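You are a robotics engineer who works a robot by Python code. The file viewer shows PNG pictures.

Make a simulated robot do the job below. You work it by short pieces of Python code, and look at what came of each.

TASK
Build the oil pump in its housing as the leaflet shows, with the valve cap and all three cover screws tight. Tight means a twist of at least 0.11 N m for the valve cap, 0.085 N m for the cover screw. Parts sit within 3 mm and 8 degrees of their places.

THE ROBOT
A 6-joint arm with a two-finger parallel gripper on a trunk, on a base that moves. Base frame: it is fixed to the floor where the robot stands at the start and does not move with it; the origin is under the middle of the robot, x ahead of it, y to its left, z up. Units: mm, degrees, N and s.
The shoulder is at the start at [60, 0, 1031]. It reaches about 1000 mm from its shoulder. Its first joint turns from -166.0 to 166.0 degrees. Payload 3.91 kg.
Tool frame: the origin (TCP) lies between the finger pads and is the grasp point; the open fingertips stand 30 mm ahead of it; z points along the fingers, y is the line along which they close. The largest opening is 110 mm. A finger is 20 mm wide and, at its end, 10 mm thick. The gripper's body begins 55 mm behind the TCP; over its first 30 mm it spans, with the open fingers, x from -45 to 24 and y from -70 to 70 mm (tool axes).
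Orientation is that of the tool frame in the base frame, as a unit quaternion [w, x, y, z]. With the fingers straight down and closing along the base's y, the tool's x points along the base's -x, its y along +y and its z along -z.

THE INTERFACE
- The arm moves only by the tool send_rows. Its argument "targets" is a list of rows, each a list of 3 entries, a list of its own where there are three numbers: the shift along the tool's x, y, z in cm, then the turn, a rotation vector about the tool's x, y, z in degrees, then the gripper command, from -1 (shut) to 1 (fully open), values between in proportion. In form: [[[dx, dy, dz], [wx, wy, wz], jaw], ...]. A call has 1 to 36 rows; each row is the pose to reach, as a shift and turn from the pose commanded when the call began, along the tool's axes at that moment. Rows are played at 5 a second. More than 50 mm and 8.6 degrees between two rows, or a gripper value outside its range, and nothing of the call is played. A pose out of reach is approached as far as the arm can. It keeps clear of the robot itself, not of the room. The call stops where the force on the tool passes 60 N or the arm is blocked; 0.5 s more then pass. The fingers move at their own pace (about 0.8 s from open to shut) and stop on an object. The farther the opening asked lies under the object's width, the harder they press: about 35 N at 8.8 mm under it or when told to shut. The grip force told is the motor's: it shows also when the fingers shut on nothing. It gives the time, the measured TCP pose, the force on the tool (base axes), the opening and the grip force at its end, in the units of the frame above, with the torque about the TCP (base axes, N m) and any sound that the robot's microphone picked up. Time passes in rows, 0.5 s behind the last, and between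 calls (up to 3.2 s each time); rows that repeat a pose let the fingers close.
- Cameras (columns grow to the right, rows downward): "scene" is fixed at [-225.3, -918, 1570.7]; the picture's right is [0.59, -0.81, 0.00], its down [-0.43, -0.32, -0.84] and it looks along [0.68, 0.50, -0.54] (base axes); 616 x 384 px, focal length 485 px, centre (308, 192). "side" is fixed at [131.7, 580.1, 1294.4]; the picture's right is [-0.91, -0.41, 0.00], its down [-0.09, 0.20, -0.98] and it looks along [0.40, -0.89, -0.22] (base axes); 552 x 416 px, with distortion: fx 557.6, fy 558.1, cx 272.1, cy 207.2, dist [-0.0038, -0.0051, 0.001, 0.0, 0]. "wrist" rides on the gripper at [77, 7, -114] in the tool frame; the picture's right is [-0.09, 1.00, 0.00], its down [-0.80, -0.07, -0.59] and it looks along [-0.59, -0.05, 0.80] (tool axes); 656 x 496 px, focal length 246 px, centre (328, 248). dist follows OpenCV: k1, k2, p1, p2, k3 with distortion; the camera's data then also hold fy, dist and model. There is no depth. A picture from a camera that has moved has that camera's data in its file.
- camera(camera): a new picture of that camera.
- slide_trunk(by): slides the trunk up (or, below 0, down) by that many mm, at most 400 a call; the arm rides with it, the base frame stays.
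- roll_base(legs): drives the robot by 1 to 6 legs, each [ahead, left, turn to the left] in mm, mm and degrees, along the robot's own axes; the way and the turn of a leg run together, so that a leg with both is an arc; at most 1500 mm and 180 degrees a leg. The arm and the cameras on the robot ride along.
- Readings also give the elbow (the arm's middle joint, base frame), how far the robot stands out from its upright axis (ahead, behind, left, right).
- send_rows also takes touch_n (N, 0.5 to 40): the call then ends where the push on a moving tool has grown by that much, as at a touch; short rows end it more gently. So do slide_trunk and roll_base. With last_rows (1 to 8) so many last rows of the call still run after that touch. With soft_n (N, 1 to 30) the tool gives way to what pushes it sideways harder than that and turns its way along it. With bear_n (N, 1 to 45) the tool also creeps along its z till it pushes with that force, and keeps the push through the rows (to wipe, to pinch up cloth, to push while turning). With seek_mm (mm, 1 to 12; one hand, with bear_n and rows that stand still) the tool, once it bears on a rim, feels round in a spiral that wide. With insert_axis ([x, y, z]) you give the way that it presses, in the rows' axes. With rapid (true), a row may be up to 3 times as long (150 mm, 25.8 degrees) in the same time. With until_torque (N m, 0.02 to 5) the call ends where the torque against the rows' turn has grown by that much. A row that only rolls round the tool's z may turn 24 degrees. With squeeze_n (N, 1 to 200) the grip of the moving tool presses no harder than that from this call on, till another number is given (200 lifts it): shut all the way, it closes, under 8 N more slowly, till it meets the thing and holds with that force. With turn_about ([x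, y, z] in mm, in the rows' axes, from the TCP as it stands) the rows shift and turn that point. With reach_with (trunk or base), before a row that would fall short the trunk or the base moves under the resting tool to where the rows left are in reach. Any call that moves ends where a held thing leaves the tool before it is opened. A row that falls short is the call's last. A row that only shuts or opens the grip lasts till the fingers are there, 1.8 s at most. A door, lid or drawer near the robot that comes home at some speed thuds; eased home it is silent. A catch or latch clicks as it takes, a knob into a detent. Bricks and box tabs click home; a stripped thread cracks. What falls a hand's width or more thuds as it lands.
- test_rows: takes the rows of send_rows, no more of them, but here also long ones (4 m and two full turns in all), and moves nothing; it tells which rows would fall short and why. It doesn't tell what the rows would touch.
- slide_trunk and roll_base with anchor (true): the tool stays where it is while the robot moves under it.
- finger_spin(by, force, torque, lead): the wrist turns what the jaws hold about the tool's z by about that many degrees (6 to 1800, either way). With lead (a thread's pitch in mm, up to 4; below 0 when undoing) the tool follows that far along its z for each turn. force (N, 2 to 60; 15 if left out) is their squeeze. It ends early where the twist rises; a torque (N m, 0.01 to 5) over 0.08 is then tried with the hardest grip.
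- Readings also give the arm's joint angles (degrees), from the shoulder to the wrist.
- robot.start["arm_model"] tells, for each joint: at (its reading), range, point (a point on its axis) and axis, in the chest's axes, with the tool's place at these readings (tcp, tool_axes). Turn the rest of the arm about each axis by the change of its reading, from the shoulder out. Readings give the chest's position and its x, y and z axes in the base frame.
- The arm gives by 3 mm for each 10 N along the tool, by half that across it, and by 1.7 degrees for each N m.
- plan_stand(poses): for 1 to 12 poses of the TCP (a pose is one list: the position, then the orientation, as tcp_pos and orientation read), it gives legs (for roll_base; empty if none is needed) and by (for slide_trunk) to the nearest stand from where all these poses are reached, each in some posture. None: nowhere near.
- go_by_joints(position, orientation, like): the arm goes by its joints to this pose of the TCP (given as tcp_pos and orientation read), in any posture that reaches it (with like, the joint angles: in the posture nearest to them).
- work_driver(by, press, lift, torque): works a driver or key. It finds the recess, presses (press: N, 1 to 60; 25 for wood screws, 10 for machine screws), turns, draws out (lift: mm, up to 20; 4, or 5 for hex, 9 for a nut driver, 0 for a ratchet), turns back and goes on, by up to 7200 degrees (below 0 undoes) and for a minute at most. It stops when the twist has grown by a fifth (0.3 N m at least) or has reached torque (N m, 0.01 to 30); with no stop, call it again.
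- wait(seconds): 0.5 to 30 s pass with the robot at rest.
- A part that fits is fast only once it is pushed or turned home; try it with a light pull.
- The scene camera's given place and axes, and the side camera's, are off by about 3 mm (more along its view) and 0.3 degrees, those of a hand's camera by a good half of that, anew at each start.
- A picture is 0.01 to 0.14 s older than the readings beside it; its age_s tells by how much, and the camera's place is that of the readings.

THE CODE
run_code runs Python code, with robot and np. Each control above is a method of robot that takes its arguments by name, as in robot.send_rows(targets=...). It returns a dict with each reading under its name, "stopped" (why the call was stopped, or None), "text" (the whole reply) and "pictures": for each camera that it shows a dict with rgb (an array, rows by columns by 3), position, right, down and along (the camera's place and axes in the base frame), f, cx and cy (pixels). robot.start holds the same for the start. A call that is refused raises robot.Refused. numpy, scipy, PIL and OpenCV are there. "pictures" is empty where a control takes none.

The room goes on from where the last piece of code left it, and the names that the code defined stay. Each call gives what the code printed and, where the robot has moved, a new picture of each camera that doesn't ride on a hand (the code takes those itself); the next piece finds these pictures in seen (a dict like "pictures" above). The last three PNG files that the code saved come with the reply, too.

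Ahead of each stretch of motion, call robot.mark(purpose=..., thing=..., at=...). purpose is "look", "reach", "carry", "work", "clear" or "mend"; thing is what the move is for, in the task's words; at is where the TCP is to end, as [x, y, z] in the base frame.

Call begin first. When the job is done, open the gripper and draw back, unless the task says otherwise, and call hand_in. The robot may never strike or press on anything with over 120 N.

Request:
begin()

```text
The code runs in /workdir/runs/start0.
time_s: 0.0
tcp_pos: [334.5, 182.3, 1223.2]
orientation: [0.0, 0.0, 1.0, 0.0]
contact_force: [-0.3, 0.1, -0.5]
ft_torque: [0.01, -0.02, 0.02]
grip_width: 110.0
finger_force: 0.0
joint angles: [-45.0, 1.3, 0.0, 86.1, 0.0, 92.6, 45.0]
elbow: [34.9, -27.1, 1461.6]
trunk travel left (down, up): [-446.0, 94.0]
robot x, y, heading: [0.8, 1.1, 0.2]
stands out: [384.0, 280.0, 280.0, 280.0]
chest position: [-0.9, 0.1, 1030.6]
chest axes: [[1.0, 0.0, 0.0], [0.0, 1.0, -0.0004], [0.0, 0.0004, 1.0]]
at 0 s; pictures: scene, side
```

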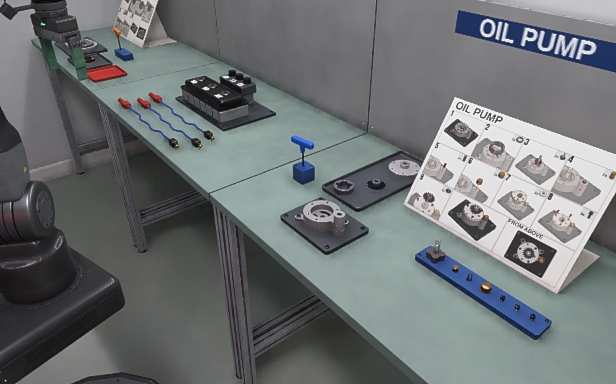

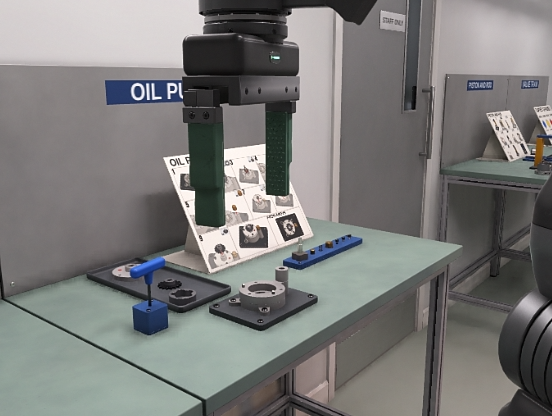

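```python
from PIL import Image
import cv2, json
S=robot.start
print({k:(v if k not in('pictures',) else None) for k,v in S.items()})
P=S['pictures']
for k,v in P.items():
    print(k,{a:b for a,b in v.items() if a!='rgb'})
def crop(p,box,s,name):
    im=Image.fromarray(p['rgb'] if isinstance(p,dict) else p).crop(box)
    im=im.resize((int(im.width*s),int(im.height*s)),Image.BICUBIC); im.save(name)
crop(P['scene'],(390,85,616,300),5,'a.png')
crop(P['scene'],(265,120,565,350),4,'b.png')
w=robot.camera(camera='wrist')
print(w['text'])
Image.fromarray(w['pictures']['wrist']['rgb']).save('w.png')
```

```text
{'stopped': None, 'text': 'time_s: 0.0\ntcp_pos: [334.5, 182.3, 1223.2]\norientation: [0.0, 0.0, 1.0, 0.0]\ncontact_force: [-0.3, 0.1, -0.5]\nft_torque: [0.01, -0.02, 0.02]\ngrip_width: 110.0\nfinger_force: 0.0\njoint angles: [-45.0, 1.3, 0.0, 86.1, 0.0, 92.6, 45.0]\nelbow: [34.9, -27.1, 1461.6]\ntrunk travel left (down, up): [-446.0, 94.0]\nrobot x, y, heading: [0.8, 1.1, 0.2]\nstands out: [384.0, 280.0, 280.0, 280.0]\nchest position: [-0.9, 0.1, 1030.6]\nchest axes: [[1.0, 0.0, 0.0], [0.0, 1.0, -0.0004], [0.0, 0.0004, 1.0]]', 'time_s': 0.0, 'tcp_pos': [334.5, 182.3, 1223.2], 'orientation': [0.0, 0.0, 1.0, 0.0], 'contact_force': [-0.3, 0.1, -0.5], 'ft_torque': [0.01, -0.02, 0.02], 'grip_width': 110.0, 'finger_force': 0.0, 'joint angles': [-45.0, 1.3, 0.0, 86.1, 0.0, 92.6, 45.0], 'elbow': [34.9, -27.1, 1461.6], 'trunk travel left (down, up)': [-446.0, 94.0], 'robot x, y, heading': [0.8, 1.1, 0.2], 'stands out': [384.0, 280.0, 280.0, 280.0], 'chest position': [-0.9, 0.1, 1030.6], 'chest axes': [[1.0, 0.0, 0.0], [0.0, 1.0, -0.0004], [0.0, 0.0004, 1.0]], 'pictures': None, 'arm_model': {'at': [-45.03, 1.32, 0.0, 86.06, 0.0, 92.62, 45.03], 'range': [[-164.0, 164.0], [-84.0,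 118.0], [0.0, 0.0], [2.0, 152.0], [-164.0, 164.0], [-115.0, 115.0], [-172.0, 172.0]], 'point': [[60.0, -0.3, -179.9], [60.0, -0.4, 0.1], [62.1, 1.7, 129.1], [31.7, -28.9, 431.1], [114.6, 54.2, 386.5], [333.5, 181.1, 397.7], [333.5, 181.2, 327.7]], 'axis': [[0.0, 0.0004, -1.0], [-0.7074, 0.7068, 0.0003], [0.0, 0.0, 0.0], [-0.7074, 0.7068, 0.0003], [0.7061, 0.7067, 0.0459], [-0.7074, 0.7068, 0.0002], [-0.0001, 0.0003, -1.0]], 'slides': [False, False, False, False, False, False, False], 'tcp': [333.5, 181.2, 192.7], 'tool_axes': [[-1.0, 0.0, 0.0001], [0.0, 1.0, 0.0003], [-0.0001, 0.0003, -1.0]]}}
scene {'position': array([-225.3, -918. , 1570.7]), 'right': array([ 0.5882, -0.8088,  0.    ]), 'down': array([-0.4349, -0.3163, -0.8431]), 'along': array([ 0.6818,  0.4959, -0.5378]), 'f': 485.0, 'cx': 308.0, 'cy': 192.0, 'age_s': 0.03}
wrist {'position': array([ 255.7,  189.5, 1338. ]), 'right': array([8.770e-02, 9.961e-01, 1.000e-04]), 'down': array([ 0.8013, -0.0706,  0.594 ]), 'along': array([ 0.5917, -0.052 , -0.8045]), 'f': 246.0, 'cx': 328.0, 'cy': 248.0, 'age_s': 0.016}
side {'position': array([ 131.7,  580.1, 1294.4]), 'right': array([-0.9131, -0.4078,  0.    ]), 'down': array([-0.0902,  0.202 , -0.9752]), 'along': array([ 0.3977, -0.8904, -0.2212]), 'f': 557.6, 'cx': 272.1, 'cy': 207.2, 'fy': 558.1, 'dist': array([-0.0038, -0.0051,  0.001 ,  0.    ,  0.    ]), 'model': 'radial', 'age_s': 0.029}
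taken
at 0 s; pictures: a.png, b.png, w.png
```

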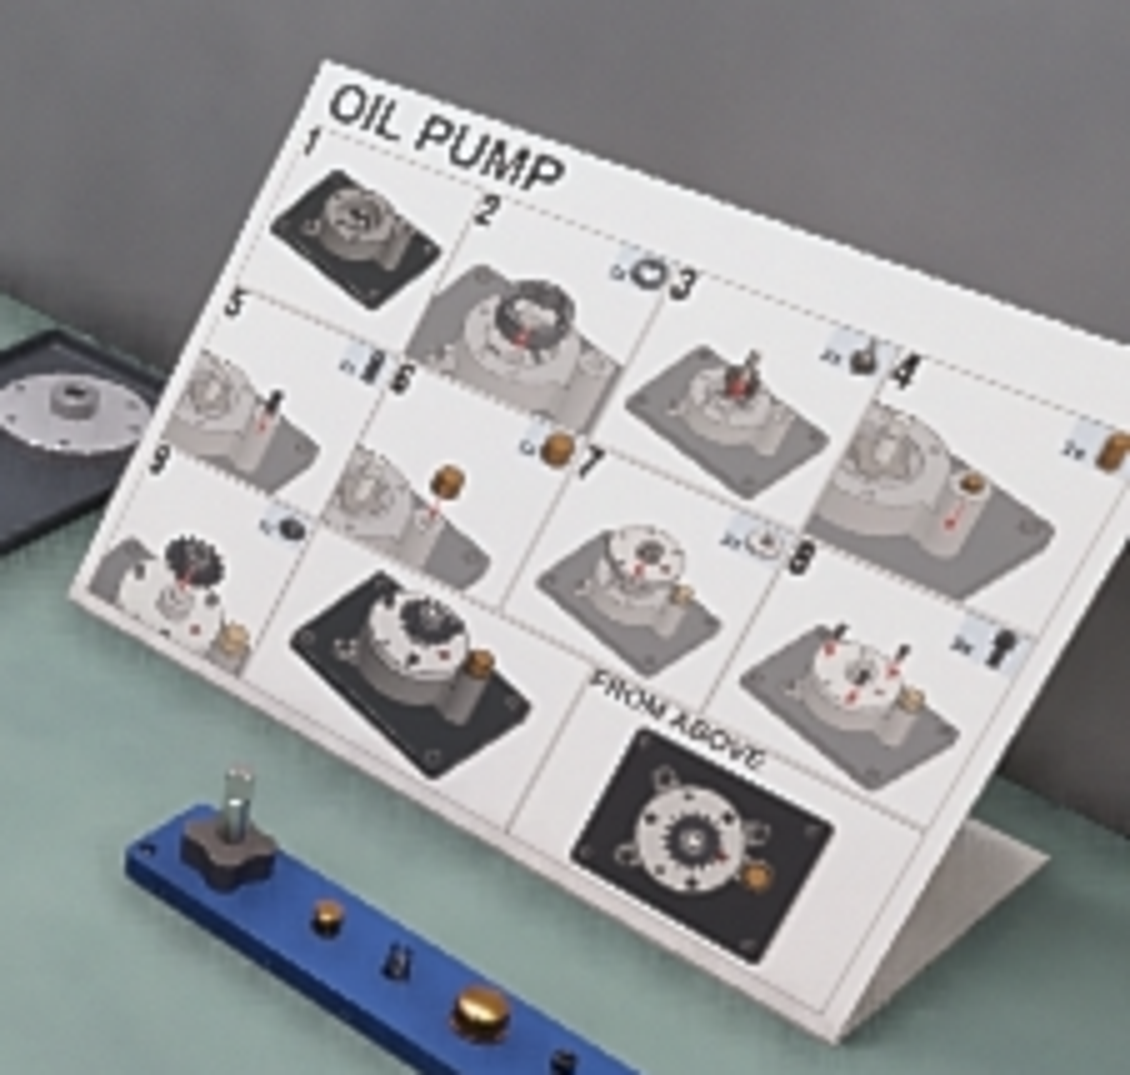

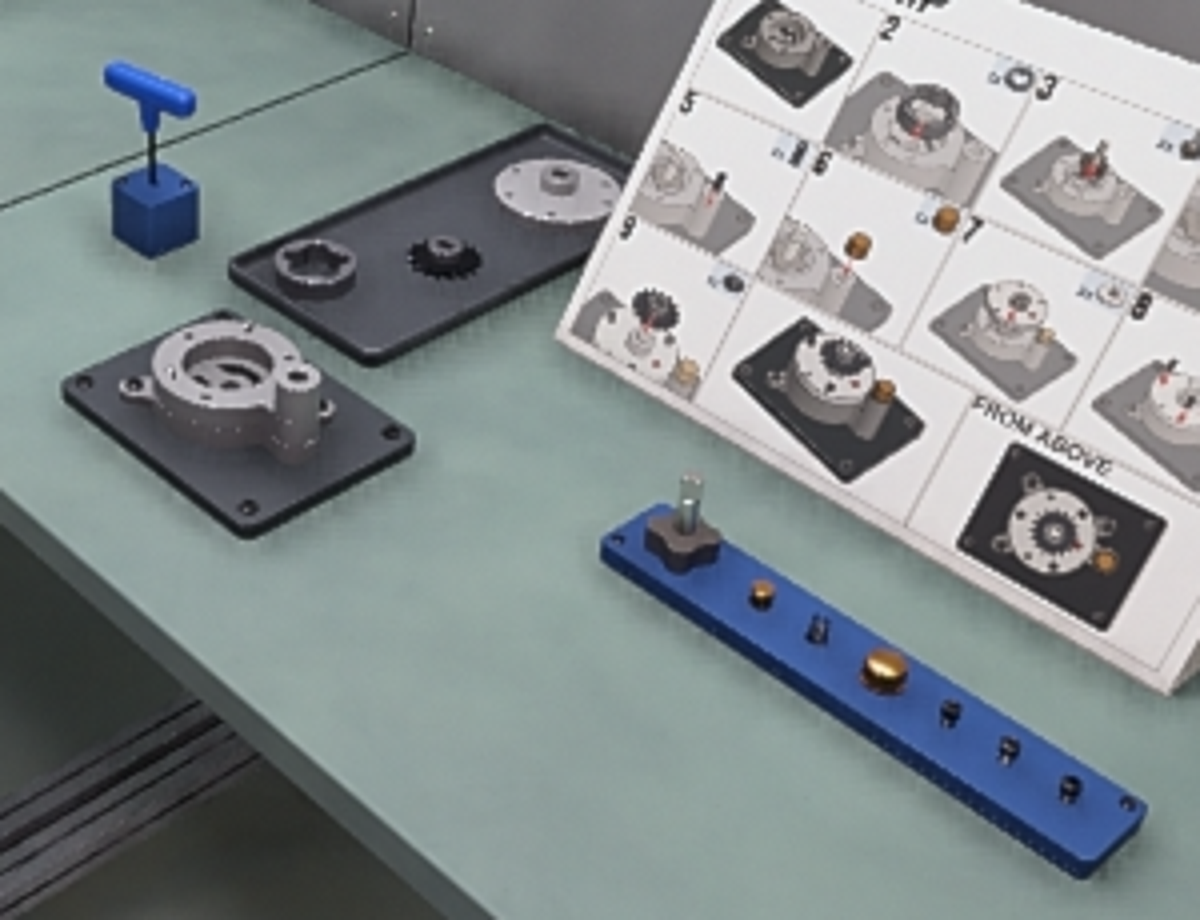

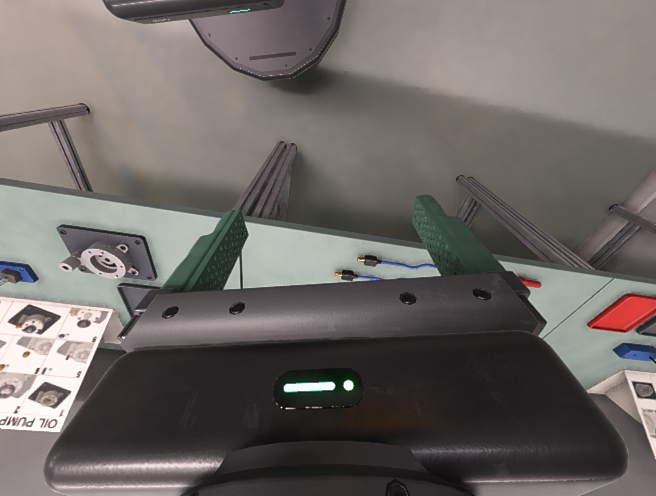

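```python
import time
def snap(cam,n=1):
    ps=[robot.camera(camera=cam)['pictures'][cam] for _ in range(n)]
    p=dict(ps[0]); 
    p['f32']=np.mean([q['rgb'].astype(np.float32) for q in ps],0)
    p['rgb']=np.clip(p['f32']+.5,0,255).astype(np.uint8)
    if n>1: print(cam,'noise',np.std(ps[0]['rgb'].astype(float)-ps[1]['rgb']))
    return p
t=time.time()
sc0=snap('scene',6); sd0=snap('side',6); w0=snap('wrist',6)
print(time.time()-t)
crop(sd0,(80,225,370,345),5,'a.png')
crop(w0,(0,200,200,440),5,'b.png')
crop(sc0,(270,125,430,260),8,'c.png')
```

```text
scene noise 1.082247849092154
side noise 1.0824217311795288
wrist noise 2.0398396832690904
7.906290769577026
at 0 s; pictures: a.png, b.png, c.png
```

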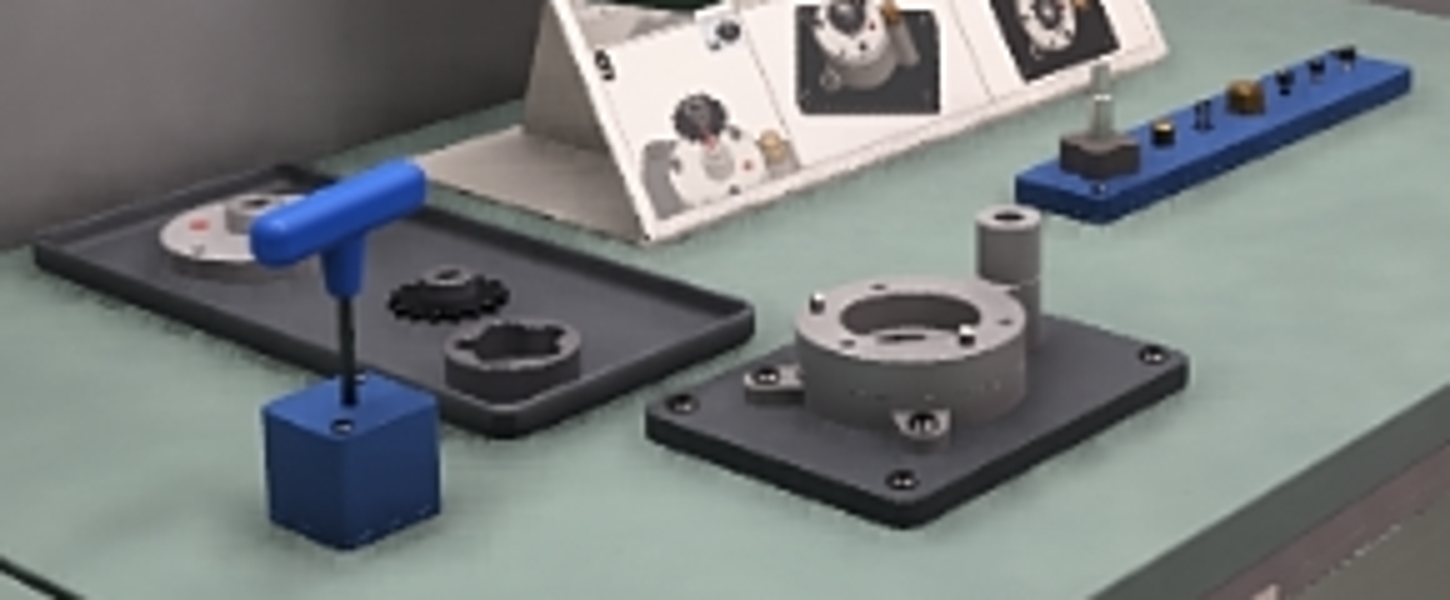

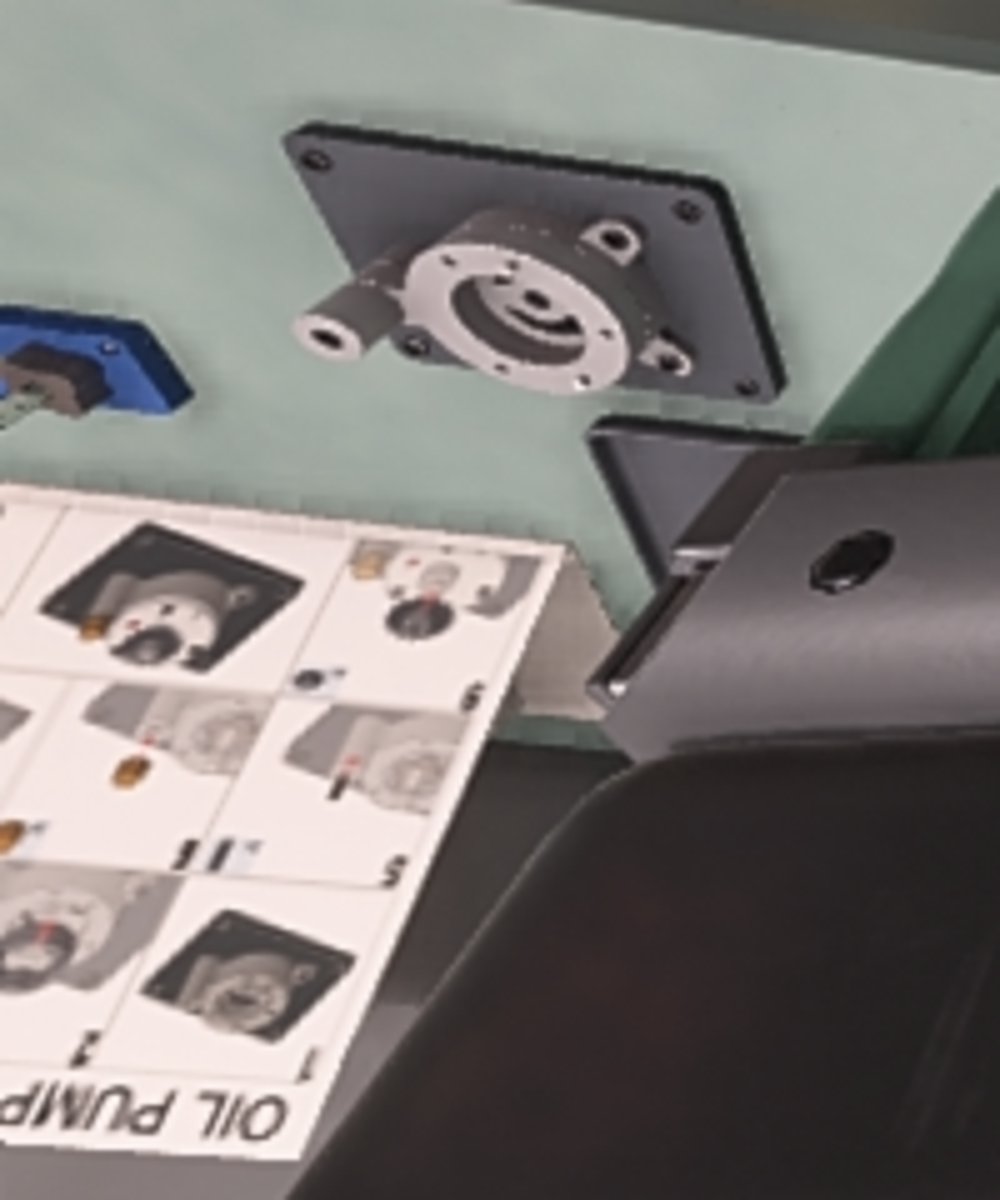

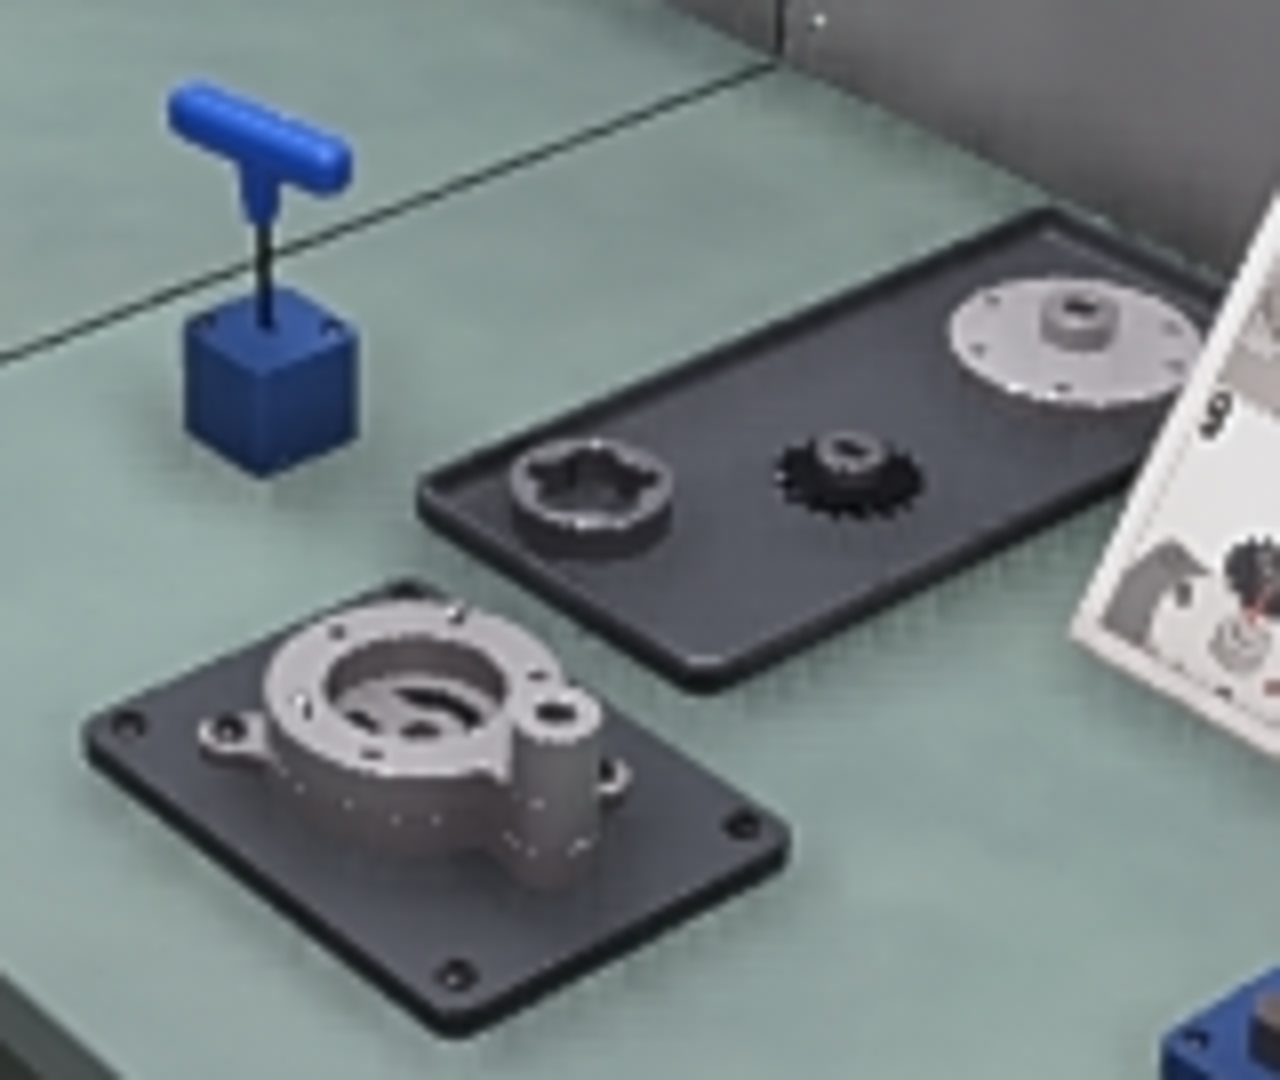

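```python
np.set_printoptions(precision=2,suppress=True,linewidth=160)
from scipy.spatial.transform import Rotation as Rot, Slerp
from scipy.optimize import least_squares
def camR(p):
    M=np.array([p['right'],p['down'],p['along']],float)
    U,_,Vt=np.linalg.svd(M); return U@Vt
# pixel convention: continuous coordinates with pixel i covering [i,i+1)
def proj(p,X):
    X=np.atleast_2d(np.asarray(X,float)); c=(X-p['position'])@camR(p).T
    x=c[:,0]/c[:,2]; y=c[:,1]/c[:,2]
    if 'dist' in p:
        k1,k2,p1,p2,k3=p['dist']; r2=x*x+y*y; k=1+k1*r2+k2*r2*r2
        x,y=x*k+2*p1*x*y+p2*(r2+2*x*x), y*k+p1*(r2+2*y*y)+2*p2*x*y
    return np.c_[p['cx']+p['f']*x,p['cy']+p.get('fy',p['f'])*y]
def ray(p,uv):
    x=(uv[0]-p['cx'])/p['f']; y=(uv[1]-p['cy'])/p.get('fy',p['f'])
    if 'dist' in p:
        x,y=cv2.undistortPoints(np.array([[[x,y]]]),np.eye(3),np.array(p['dist']))[0,0]
    d=camR(p).T@np.array([x,y,1]); return np.array(p['position'],float),d/np.linalg.norm(d)
def tri(*obs):
    A=np.zeros((3,3));b=np.zeros(3)
    for p,uv in obs:
        o,d=ray(p,uv);M=np.eye(3)-np.outer(d,d);A+=M;b+=M@o
    X=np.linalg.solve(A,b)
    return X,[ (proj(p,X)[0]-uv).round(1).tolist() for p,uv in obs]
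def onz(p,uv,z):
    o,d=ray(p,uv);return o+d*(z-o[2])/d[2]
A=lambda u,v:(sd0,np.array([80+u/5,225+v/5]))
B=lambda u,v:(w0,np.array([u/5,200+v/5]))
C=lambda u,v:(sc0,np.array([270+u/8,125+v/8]))
D=lambda u,v:(sc0,np.array([265+u/4,120+v/4]))
pts={'valve':[A(1009,216),C(556,711),B(326,339)],
'pl_near_left':[A(901,480),C(127,724),B(686,209)],
'pl_near_right':[A(1154,355),C(456,973),B(314,160)],
'pocket':[A(912,313),C(418,684),B(517,320)],
'outer':[A(513,343),C(591,484)],
'sprocket':[A(450,274),C(850,450)],
'cover':[A(257,202),C(1079,305)],
'key_hole':[A(348,403),C(266,326)],
'key_handle':[A(338,212),C(260,138)],
'shaft_top':[A(1101,66),D(691,479)],
'plunger':[A(1162,127),D(762,588)],
'spring':[A(1204,104),D(820,620)],
'cap':[A(1245,88),D(886,663)],
's1':[A(1285,73),D(951,707)],'s2':[A(1316,61),D(1010,744)],'s3':[A(1347,49),D(1072,783)],
'rack_screw':[A(1099,188),D(617,540)],
'leaf_bl':[A(647,241),C(1072,634)],
}
for k,o in pts.items(): print(k,*tri(*o))
print('leaf tl',tri((sc0,np.array([390+325/5,85+60/5])),(sd0,np.array([163,157]))))
```

```text
valve [ 565.55 -432.7   917.66] [[-1.6, -1.4], [-0.3, 0.9], [-0.4, -0.9]]
pl_near_left [ 545.99 -286.98  863.31] [[-1.4, -1.3], [-0.4, 0.9], [-0.3, -0.5]]
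pl_near_right [ 503.78 -440.43  863.73] [[-1.7, -1.4], [-0.5, 1.0], [-0.4, -0.9]]
pocket [ 581.88 -372.49  893.  ] [[-1.6, -1.1], [-0.5, 1.0], [-0.6, -0.4]]
outer [ 743.82 -333.27  868.84] [[-0.8, -1.4], [-0.4, 1.1]]
sprocket [ 816.04 -393.73  868.14] [[-0.8, -1.4], [-0.4, 1.2]]
cover [ 940.   -418.52  877.32] [[-0.8, -1.6], [-0.4, 1.4]]
key_hole [ 730.86 -204.67  894.01] [[-0.9, -1.5], [-0.4, 1.1]]
key_handle [ 729.87 -203.6   968.12] [[-0.8, -1.5], [-0.3, 1.1]]
shaft_top [ 609.65 -657.18  917.3 ] [[-0.5, -0.7], [-0.3, 0.9]]
plunger [ 596.82 -709.1   874.01] [[-0.8, -1.1], [-0.6, 1.4]]
spring [ 586.38 -744.2   877.77] [[-0.7, -1.0], [-0.6, 1.4]]
cap [ 576.5  -782.62  876.93] [[-0.6, -0.9], [-0.5, 1.3]]
s1 [ 565.63 -819.05  876.55] [[-0.5, -0.7], [-0.5, 1.1]]
s2 [ 557.67 -849.99  876.22] [[-0.5, -0.7], [-0.5, 1.2]]
s3 [ 549.24 -881.14  876.14] [[-0.6, -0.7], [-0.5, 1.2]]
rack_screw [ 598.29 -625.6   865.96] [[-0.7, -0.9], [-0.5, 1.1]]
leaf_bl [ 777.79 -499.56  854.37] [[-0.7, -1.2], [-0.4, 1.2]]
leaf tl (array([ 921.52, -538.55, 1116.31]), [[-0.2, 0.9], [-0.3, -0.8]])
at 0 s; pictures: none, as the robot has not moved
```

```python
for uv in [(265,243),(390,350),(213,193),(425,383)]:
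    print(onz(sc0,uv,853))
for uv in [(0,178),(100,200),(199,215),(400,241)]:
    print('w',onz(w0,uv,853))
print('legs',onz(w0,(285,143),0),onz(w0,(88,108),0),onz(w0,(460,178),0))
print('wall',onz(sc0,(367,133),853),onz(sc0,(616,252),853))
print('leaf br',onz(sc0,(390+835/5,85+1043/5),853))
def Rdown(yaw): return Rot.from_euler('z',yaw,degrees=True)*Rot.from_quat([0,1,0,0])
def quat(R): q=R.as_quat(); return [float(q[3]),float(q[0]),float(q[1]),float(q[2])]
poses=[list(p)+quat(Rdown(-15)) for p in [(940,-418,895),(940,-418,980),(549,-881,895),(582,-372,910),(565,-432,950),(730,-204,1050),(582,-372,1050)]]
print(robot.plan_stand(poses=poses)['text'])
# rectified leaflet
src=np.float32([[390+325/5,85+60/5],[390+70/5,85+597/5],[390+835/5,85+1043/5]])
BL=onz(sc0,src[1],853);BR=onz(sc0,src[2],853);TL=np.array([921.5,-538.5,1116.3])
print(BL,BR,np.linalg.norm(BR-BL),np.linalg.norm(TL-BL))
def rect(p,O,U,V,w,h,s,interp=cv2.INTER_CUBIC):
    xs,ys=np.meshgrid((np.arange(int(w*s))+.5)/s,(np.arange(int(h*s))+.5)/s)
    X=np.asarray(O)+xs.reshape(-1,1)*np.asarray(U)+ys.reshape(-1,1)*np.asarray(V)
    uv=(proj(p,X)-.5).astype(np.float32)
    im=p['f32'] if 'f32' in p else p['rgb'].astype(np.float32)
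    return np.clip(cv2.remap(im,uv[:,0].reshape(xs.shape),uv[:,1].reshape(xs.shape),interp),0,255).astype(np.uint8)
un=lambda v:np.asarray(v,float)/np.linalg.norm(v)
Image.fromarray(rect(sc0,TL,un(BR-BL),un(BL-TL),420,300,3.5,cv2.INTER_LANCZOS4)).save('a.png')
```

```text
[ 443.72 -305.82  853.  ]
[ 339.71 -691.75  853.  ]
[527.26 -48.47 853.  ]
[ 313.05 -772.59  853.  ]
w [ 378.62 -488.02  853.  ]
w [ 442.27 -317.12  853.  ]
w [ 496.08 -120.36  853.  ]
w [606.8  332.14 853.  ]
legs [552.06 -58.36   0.  ] [ 314.37 -962.38    0.  ] [820.28 880.33   0.  ]
wall [1104.31 -199.04  853.  ] [ 894.2  -981.52  853.  ]
leaf br [ 671.52 -903.51  853.  ]
legs: [[300.0, -450.0, 0.0]]
by: -100.0
[ 784.69 -497.49  853.  ] [ 671.52 -903.51  853.  ] 421.4980618764181 299.54279469860086
at 0 s; pictures: scene, side, a.png
```

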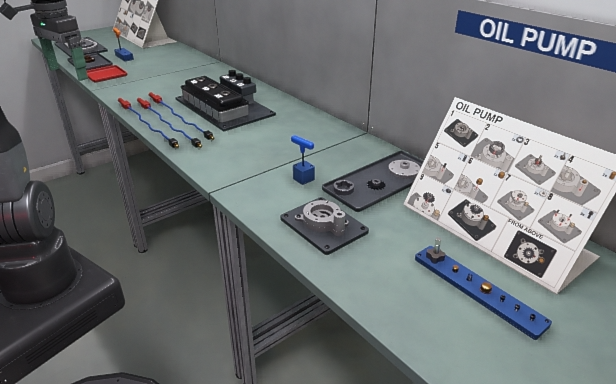

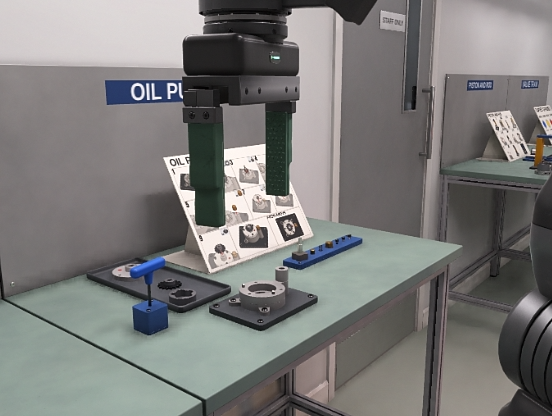

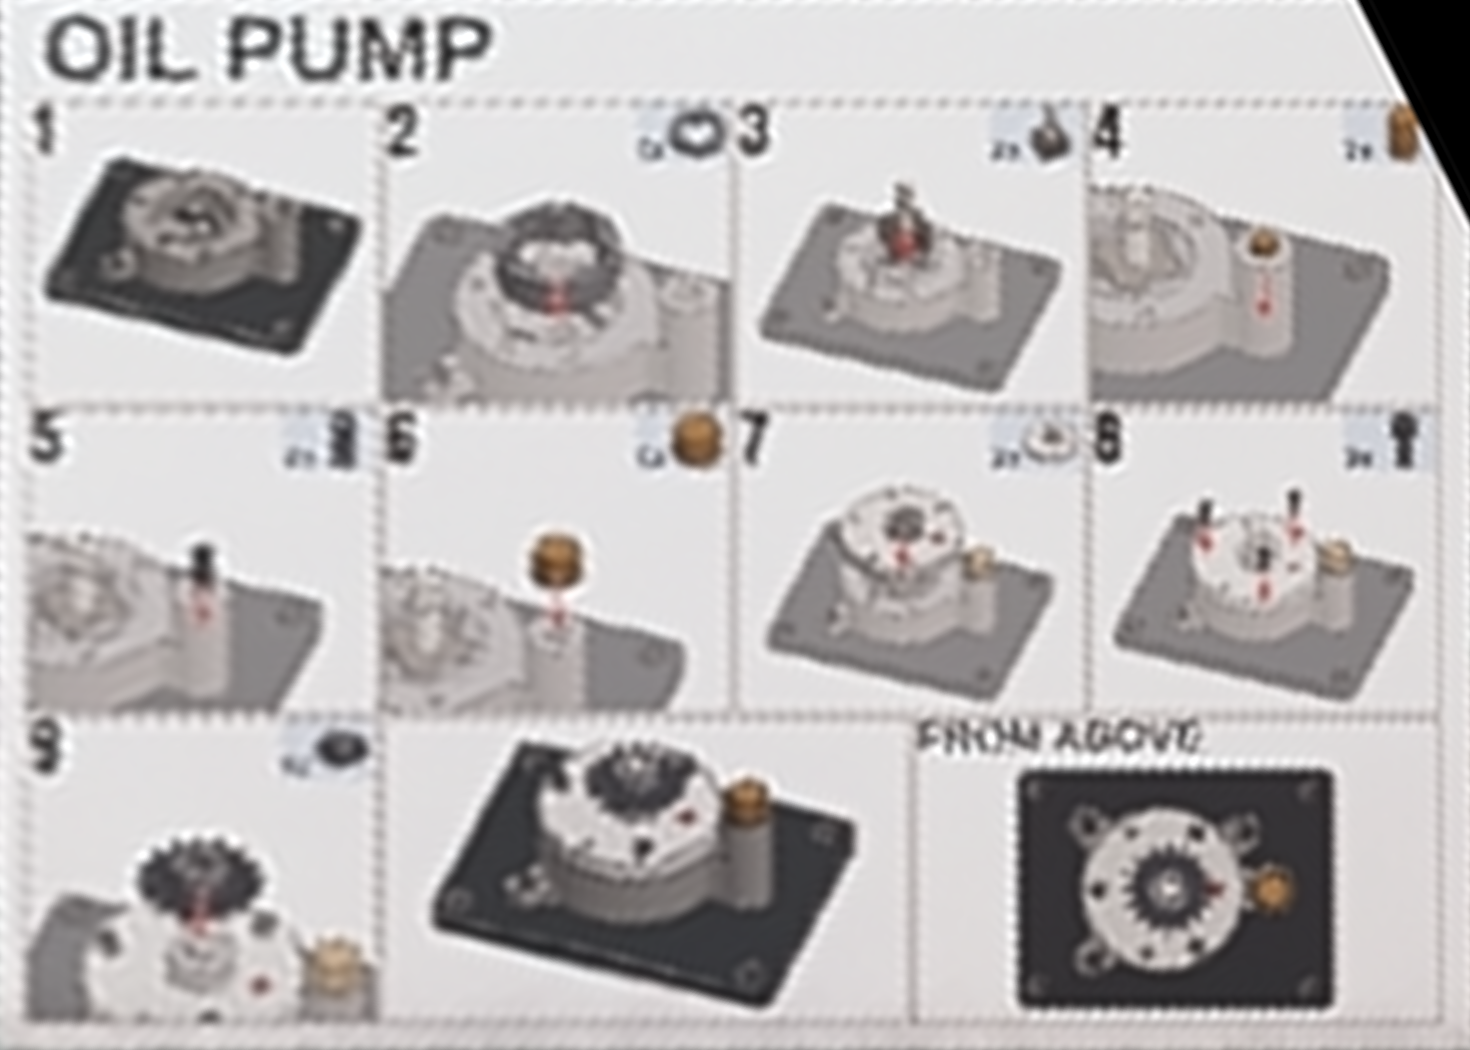

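```python
print('platform corner',[onz(sc0,(124,305),z) for z in (740,780,820)])
LOG=[]
def show(r,full=False):
    global last
    last=r; LOG.append(r)
    R=Rq(r['orientation']); 
    print('t',r.get('time_s'),'pos',r['tcp_pos'],'yaw/tilt',yawtilt(R),'F',r['contact_force'],'T',r['ft_torque'],'w',r['grip_width'],'gf',r['finger_force'],'stopped',r['stopped'])
    std=('time_s','tcp_pos','orientation','contact_force','ft_torque','grip_width','finger_force','elbow','stands out','chest position','chest axes','robot x, y, heading','trunk travel left (down, up)','joint angles')
    ex=[l for l in r['text'].split('\n') if full or not l.startswith(std)]
    if ex: print('   ',' | '.join(ex))
def Rq(q): return Rot.from_quat([q[1],q[2],q[3],q[0]])
def yawtilt(R):
    M=R.as_matrix(); return np.round([np.degrees(np.arctan2(-M[1,0],-M[0,0])),np.degrees(M[0,2]),np.degrees(M[1,2])],2).tolist()
robot.mark(purpose='reach',thing='outer rotor',at=[508,-186,1223])
r=robot.roll_base(legs=[[175,-262,-15]]); show(r,True)
W=[]
def wsnap(n=4):
    p=snap('wrist',n); p['tcp']=np.array(last['tcp_pos']); p['R']=Rq(last['orientation']); p['r']={k:v for k,v in last.items() if k!='pictures'}
    W.append(p); print('W',len(W)-1,'cam in tool',p['R'].inv().apply(p['position']-p['tcp']), 'axes',np.round(p['R'].inv().apply(camR(p)),4).tolist()); return p
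w0['tcp']=np.array(S['tcp_pos']); w0['R']=Rq(S['orientation']); w0['r']=S; W.append(w0)
p=wsnap(); crop(p,(0,0,656,496),2,'w.png')
```

```text
platform corner [array([179.01, -93.18, 740.  ]), array([ 159.55, -132.9 ,  780.  ]), array([ 140.08, -172.61,  820.  ])]
t 2.2 pos [507.1, -184.5, 1223.3] yaw/tilt [-14.02, -0.11, 0.01] F [-0.3, -0.6, -0.9] T [-0.03, 0.04, -0.01] w 110.0 gf 0.1 stopped None
    time_s: 2.2 | tcp_pos: [507.1, -184.5, 1223.3] | orientation: [-0.001, 0.122, 0.992, 0.0] | contact_force: [-0.3, -0.6, -0.9] | ft_torque: [-0.03, 0.04, -0.01] | grip_width: 110.0 | finger_force: 0.1 | joint angles: [-45.0, 1.3, 0.0, 86.1, 0.0, 92.6, 45.0] | elbow: [162.6, -315.6, 1464.6] | trunk travel left (down, up): [-446.0, 94.0] | robot x, y, heading: [141.0, -279.7, -14.1] | stands out: [383.0, 280.0, 280.0, 280.0] | chest position: [140.7, -280.3, 1030.9] | chest axes: [[0.9697, -0.2442, 0.0003], [0.2442, 0.9697, -0.0008], [-0.0001, 0.0009, 1.0]]
wrist noise 9.496971115706266
W 1 cam in tool [  74.71    6.   -113.85] axes [[-0.0894, 0.996, 0.0014], [-0.8001, -0.071, -0.5957], [-0.5932, -0.0544, 0.8032]]
at 2 s; pictures: scene, side, w.png
```

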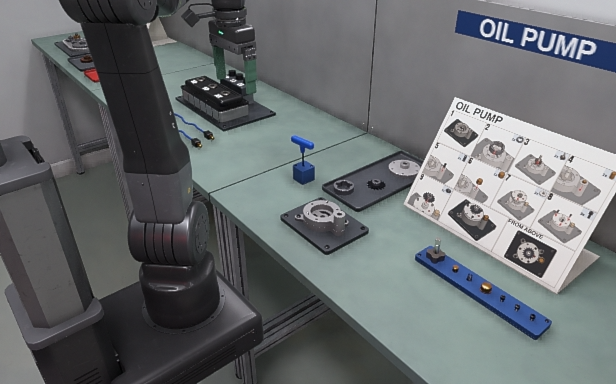

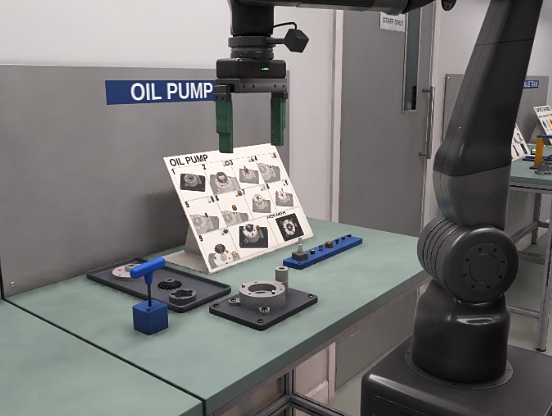

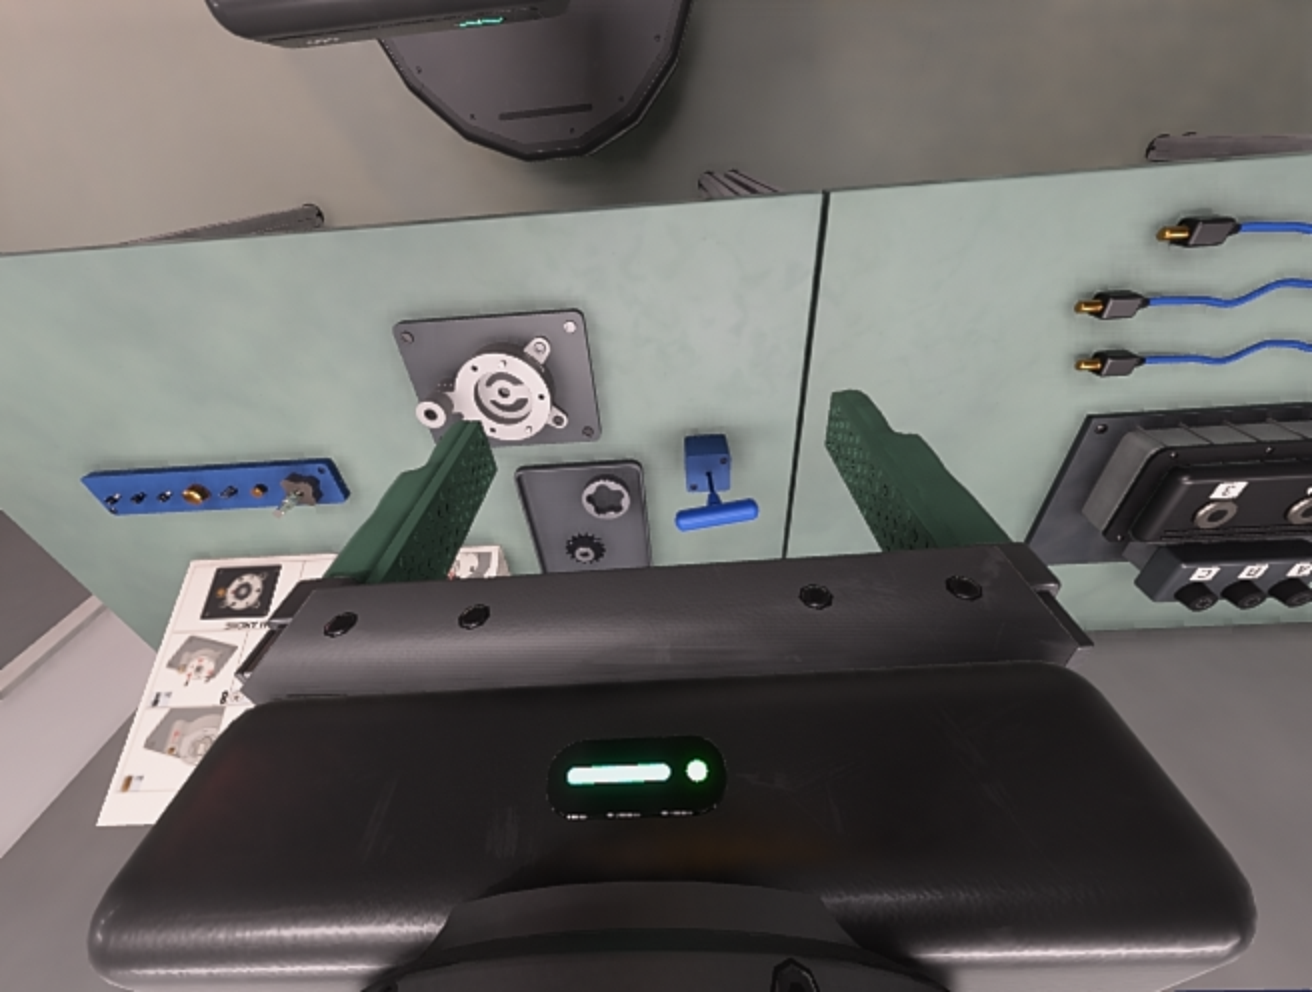

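```python
rs=[robot.camera(camera='wrist') for _ in range(4)]
print(rs[0].keys())
for r_ in rs:
    q=r_['pictures']['wrist']; print(q['position'],q['along'].round(4).tolist(),q['right'].round(4).tolist(),q['age_s'],np.std(q['rgb'].astype(float)-rs[0]['pictures']['wrist']['rgb']))
print(W[1]['position'],W[1]['along'].tolist())
t=robot.test_rows(targets=[[[0,0,0],[0,0,0],1]]); print(t)
print(w0['R'].inv().apply(w0['position']-w0['tcp']),np.round(w0['R'].inv().apply(camR(w0)),4).tolist())
```

```text
dict_keys(['stopped', 'text', 'taken', 'pictures'])
[ 436.3 -160.6 1337.3] [0.5608, -0.1963, -0.8044] [0.3281, 0.9446, -0.0018] 0.033 0.0
[ 436.3 -160.6 1337.3] [0.5608, -0.1963, -0.8044] [0.3281, 0.9446, -0.0018] 0.033 3.181184072803769
[ 436.3 -160.6 1337.3] [0.5608, -0.1963, -0.8044] [0.3281, 0.9446, -0.0018] 0.033 2.8407425714733523
[ 436.3 -160.6 1337.3] [0.5608, -0.1963, -0.8044] [0.3281, 0.9446, -0.0018] 0.033 1.147989030432223
[ 436.3 -160.6 1337.3] [0.5608, -0.1963, -0.8044]
{'stopped': None, 'text': 'every row is in reach', 'every row is in reach': '', 'pictures': {}}
[  78.8    7.2 -114.8] [[-0.0877, 0.9961, -0.0001], [-0.8014, -0.0706, -0.594], [-0.5917, -0.052, 0.8045]]
at 2 s; pictures: scene, side
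```

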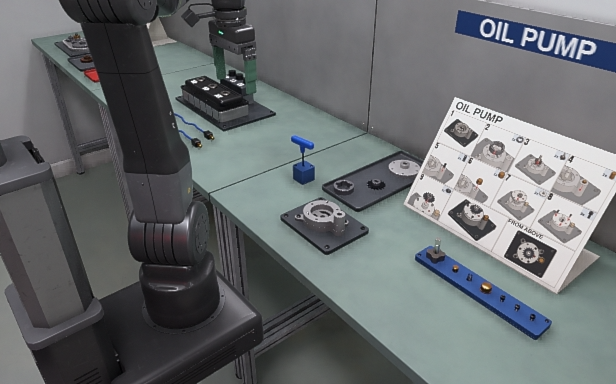

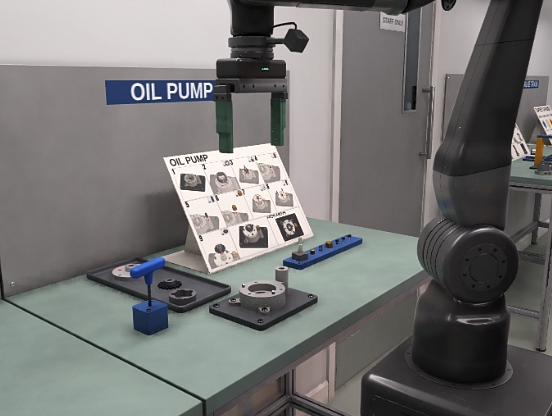

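```python
cmd_p=np.array([508.4,-185.4,1223.4]); cmd_R=Rdown(-14.12); cmd_w=110.
CT=np.array([77.,7.,-114.]); CRt=np.array([[-0.0877, 0.9961, -0.0001], [-0.8014, -0.0706, -0.594], [-0.5917, -0.052, 0.8045]])
jaw=lambda w:float(np.clip(w/55.-1,-1,1))
def row(p,R,w):
    return [(cmd_R.inv().apply(np.asarray(p,float)-cmd_p)/10).tolist(),(cmd_R.inv()*R).as_rotvec(degrees=True).tolist(),jaw(w)]
def path(pts,R=None,w=None,step=42,rstep=8,rspan=(0,1),wspan=(0,1),blend=40,nmin=2):
    """smooth path through pts (corners rounded), eased at both ends"""
    R=cmd_R if R is None else (Rdown(R) if np.isscalar(R) else R); w=cmd_w if w is None else w
    Q=[cmd_p]+[np.asarray(q,float) for q in pts]; dense=[Q[0]]
    for i in range(1,len(Q)-1):
        a,b,c=Q[i-1:i+2]; l1=np.linalg.norm(b-a); l2=np.linalg.norm(c-b)
        d1=min(blend,l1*.5); d2=min(blend,l2*.5)
        s=b+(a-b)/l1*d1; e=b+(c-b)/l2*d2
        for t in np.linspace(0,1,12): dense.append((1-t)**2*s+2*t*(1-t)*b+t*t*e)
    dense.append(Q[-1]); dense=np.array(dense)
    L=np.r_[0,np.cumsum(np.linalg.norm(np.diff(dense,axis=0),axis=1)+1e-9)]
    rv=(cmd_R.inv()*R).as_rotvec()
    def prof(t,a=.25):
        v=1/(1-a); return np.where(t<a,v*t*t/(2*a),np.where(t>1-a,1-v*(1-t)**2/(2*a),v*(t-a/2)))
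    n=max(nmin,int(np.ceil(max(L[-1]/step,np.degrees(np.linalg.norm(rv))/rstep/(rspan[1]-rspan[0]))/.75)))
    out=[]
    for s in prof(np.arange(1,n+1)/n):
        p=np.array([np.interp(s*L[-1],L,dense[:,k]) for k in range(3)])
        fr=np.clip((s-rspan[0])/(rspan[1]-rspan[0]),0,1)
        out.append((p,cmd_R*Rot.from_rotvec(rv*fr), w if s>=wspan[0] else cmd_w))
    return out
HIST=[]
def play(poses,**kw):
    global cmd_p,cmd_R,cmd_w
    r=robot.send_rows(targets=[row(*q) for q in poses],**kw)
    cmd_p,cmd_R,cmd_w=np.array(poses[-1][0],float),poses[-1][1],poses[-1][2]
    show(r); print('    cmd',cmd_p,yawtilt(cmd_R),'read-cmd',np.array(r['tcp_pos'])-cmd_p,'J',r['joint angles'],'trunk',r['trunk travel left (down, up)'])
    HIST.append((cmd_p.copy(),cmd_R,np.array(r['tcp_pos'])))
    return r
def snap(cam,n=1):
    ps=[robot.camera(camera=cam)['pictures'][cam] for _ in range(n+1)][1:]
    p=dict(ps[-1]); p['f32']=np.mean([q['rgb'].astype(np.float32) for q in ps],0)
    p['rgb']=np.clip(p['f32']+.5,0,255).astype(np.uint8); return p
def wsnap(n=4):
    p=snap('wrist',n); p['tcp']=np.array(last['tcp_pos']); p['R']=Rq(last['orientation']); p['r']={k:v for k,v in last.items() if k!='pictures'}
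    p['cmd_p']=cmd_p.copy(); p['cmd_R']=cmd_R
    Rc=Rot.from_matrix(camR(p).T@CRt); p['Rc']=Rc; p['tc']=p['position']-Rc.apply(CT)
    W.append(p); print('W',len(W)-1,'tcp by cam',p['tc'],'-cmd',p['tc']-cmd_p,yawtilt(Rc)); return p
W.pop(); wsnap()
robot.mark(purpose='reach',thing='outer rotor',at=[744,-333,893])
r=play(path([[735,-345,1150]],R=-15,w=72))
print(r['pictures'].keys())
p=wsnap(); crop(p,(0,0,656,496),2,'w.png')
Image.fromarray(rect(p,TL,un(BR-BL),un(BL-TL),420,300,3.5,cv2.INTER_LANCZOS4)).save('a.png')
```

```text
W 1 tcp by cam [ 509.21 -186.39 1223.31] -cmd [ 0.81 -0.99 -0.09] [-14.12, -0.03, -0.11]
t 5.4 pos [734.3, -345.7, 1149.4] yaw/tilt [-15.06, 0.11, -0.02] F [0.1, -0.6, 0.0] T [0.01, 0.02, -0.05] w 71.8 gf 0.0 stopped None
    joints allow a turn about the tool's z of: [150.0, -180.0]
    cmd [ 735. -345. 1150.] [-15.0, 0.0, 0.0] read-cmd [-0.7 -0.7 -0.6] J [-15.8, 30.6, 0.0, 62.7, 0.0, 86.6, 16.7] trunk [-446.0, 94.0]
dict_keys([])
W 2 tcp by cam [ 735.34 -346.39 1150.07] -cmd [ 0.34 -1.39  0.07] [-15.08, 0.06, 0.0]
at 5 s; pictures: scene, side, w.png, a.png
```

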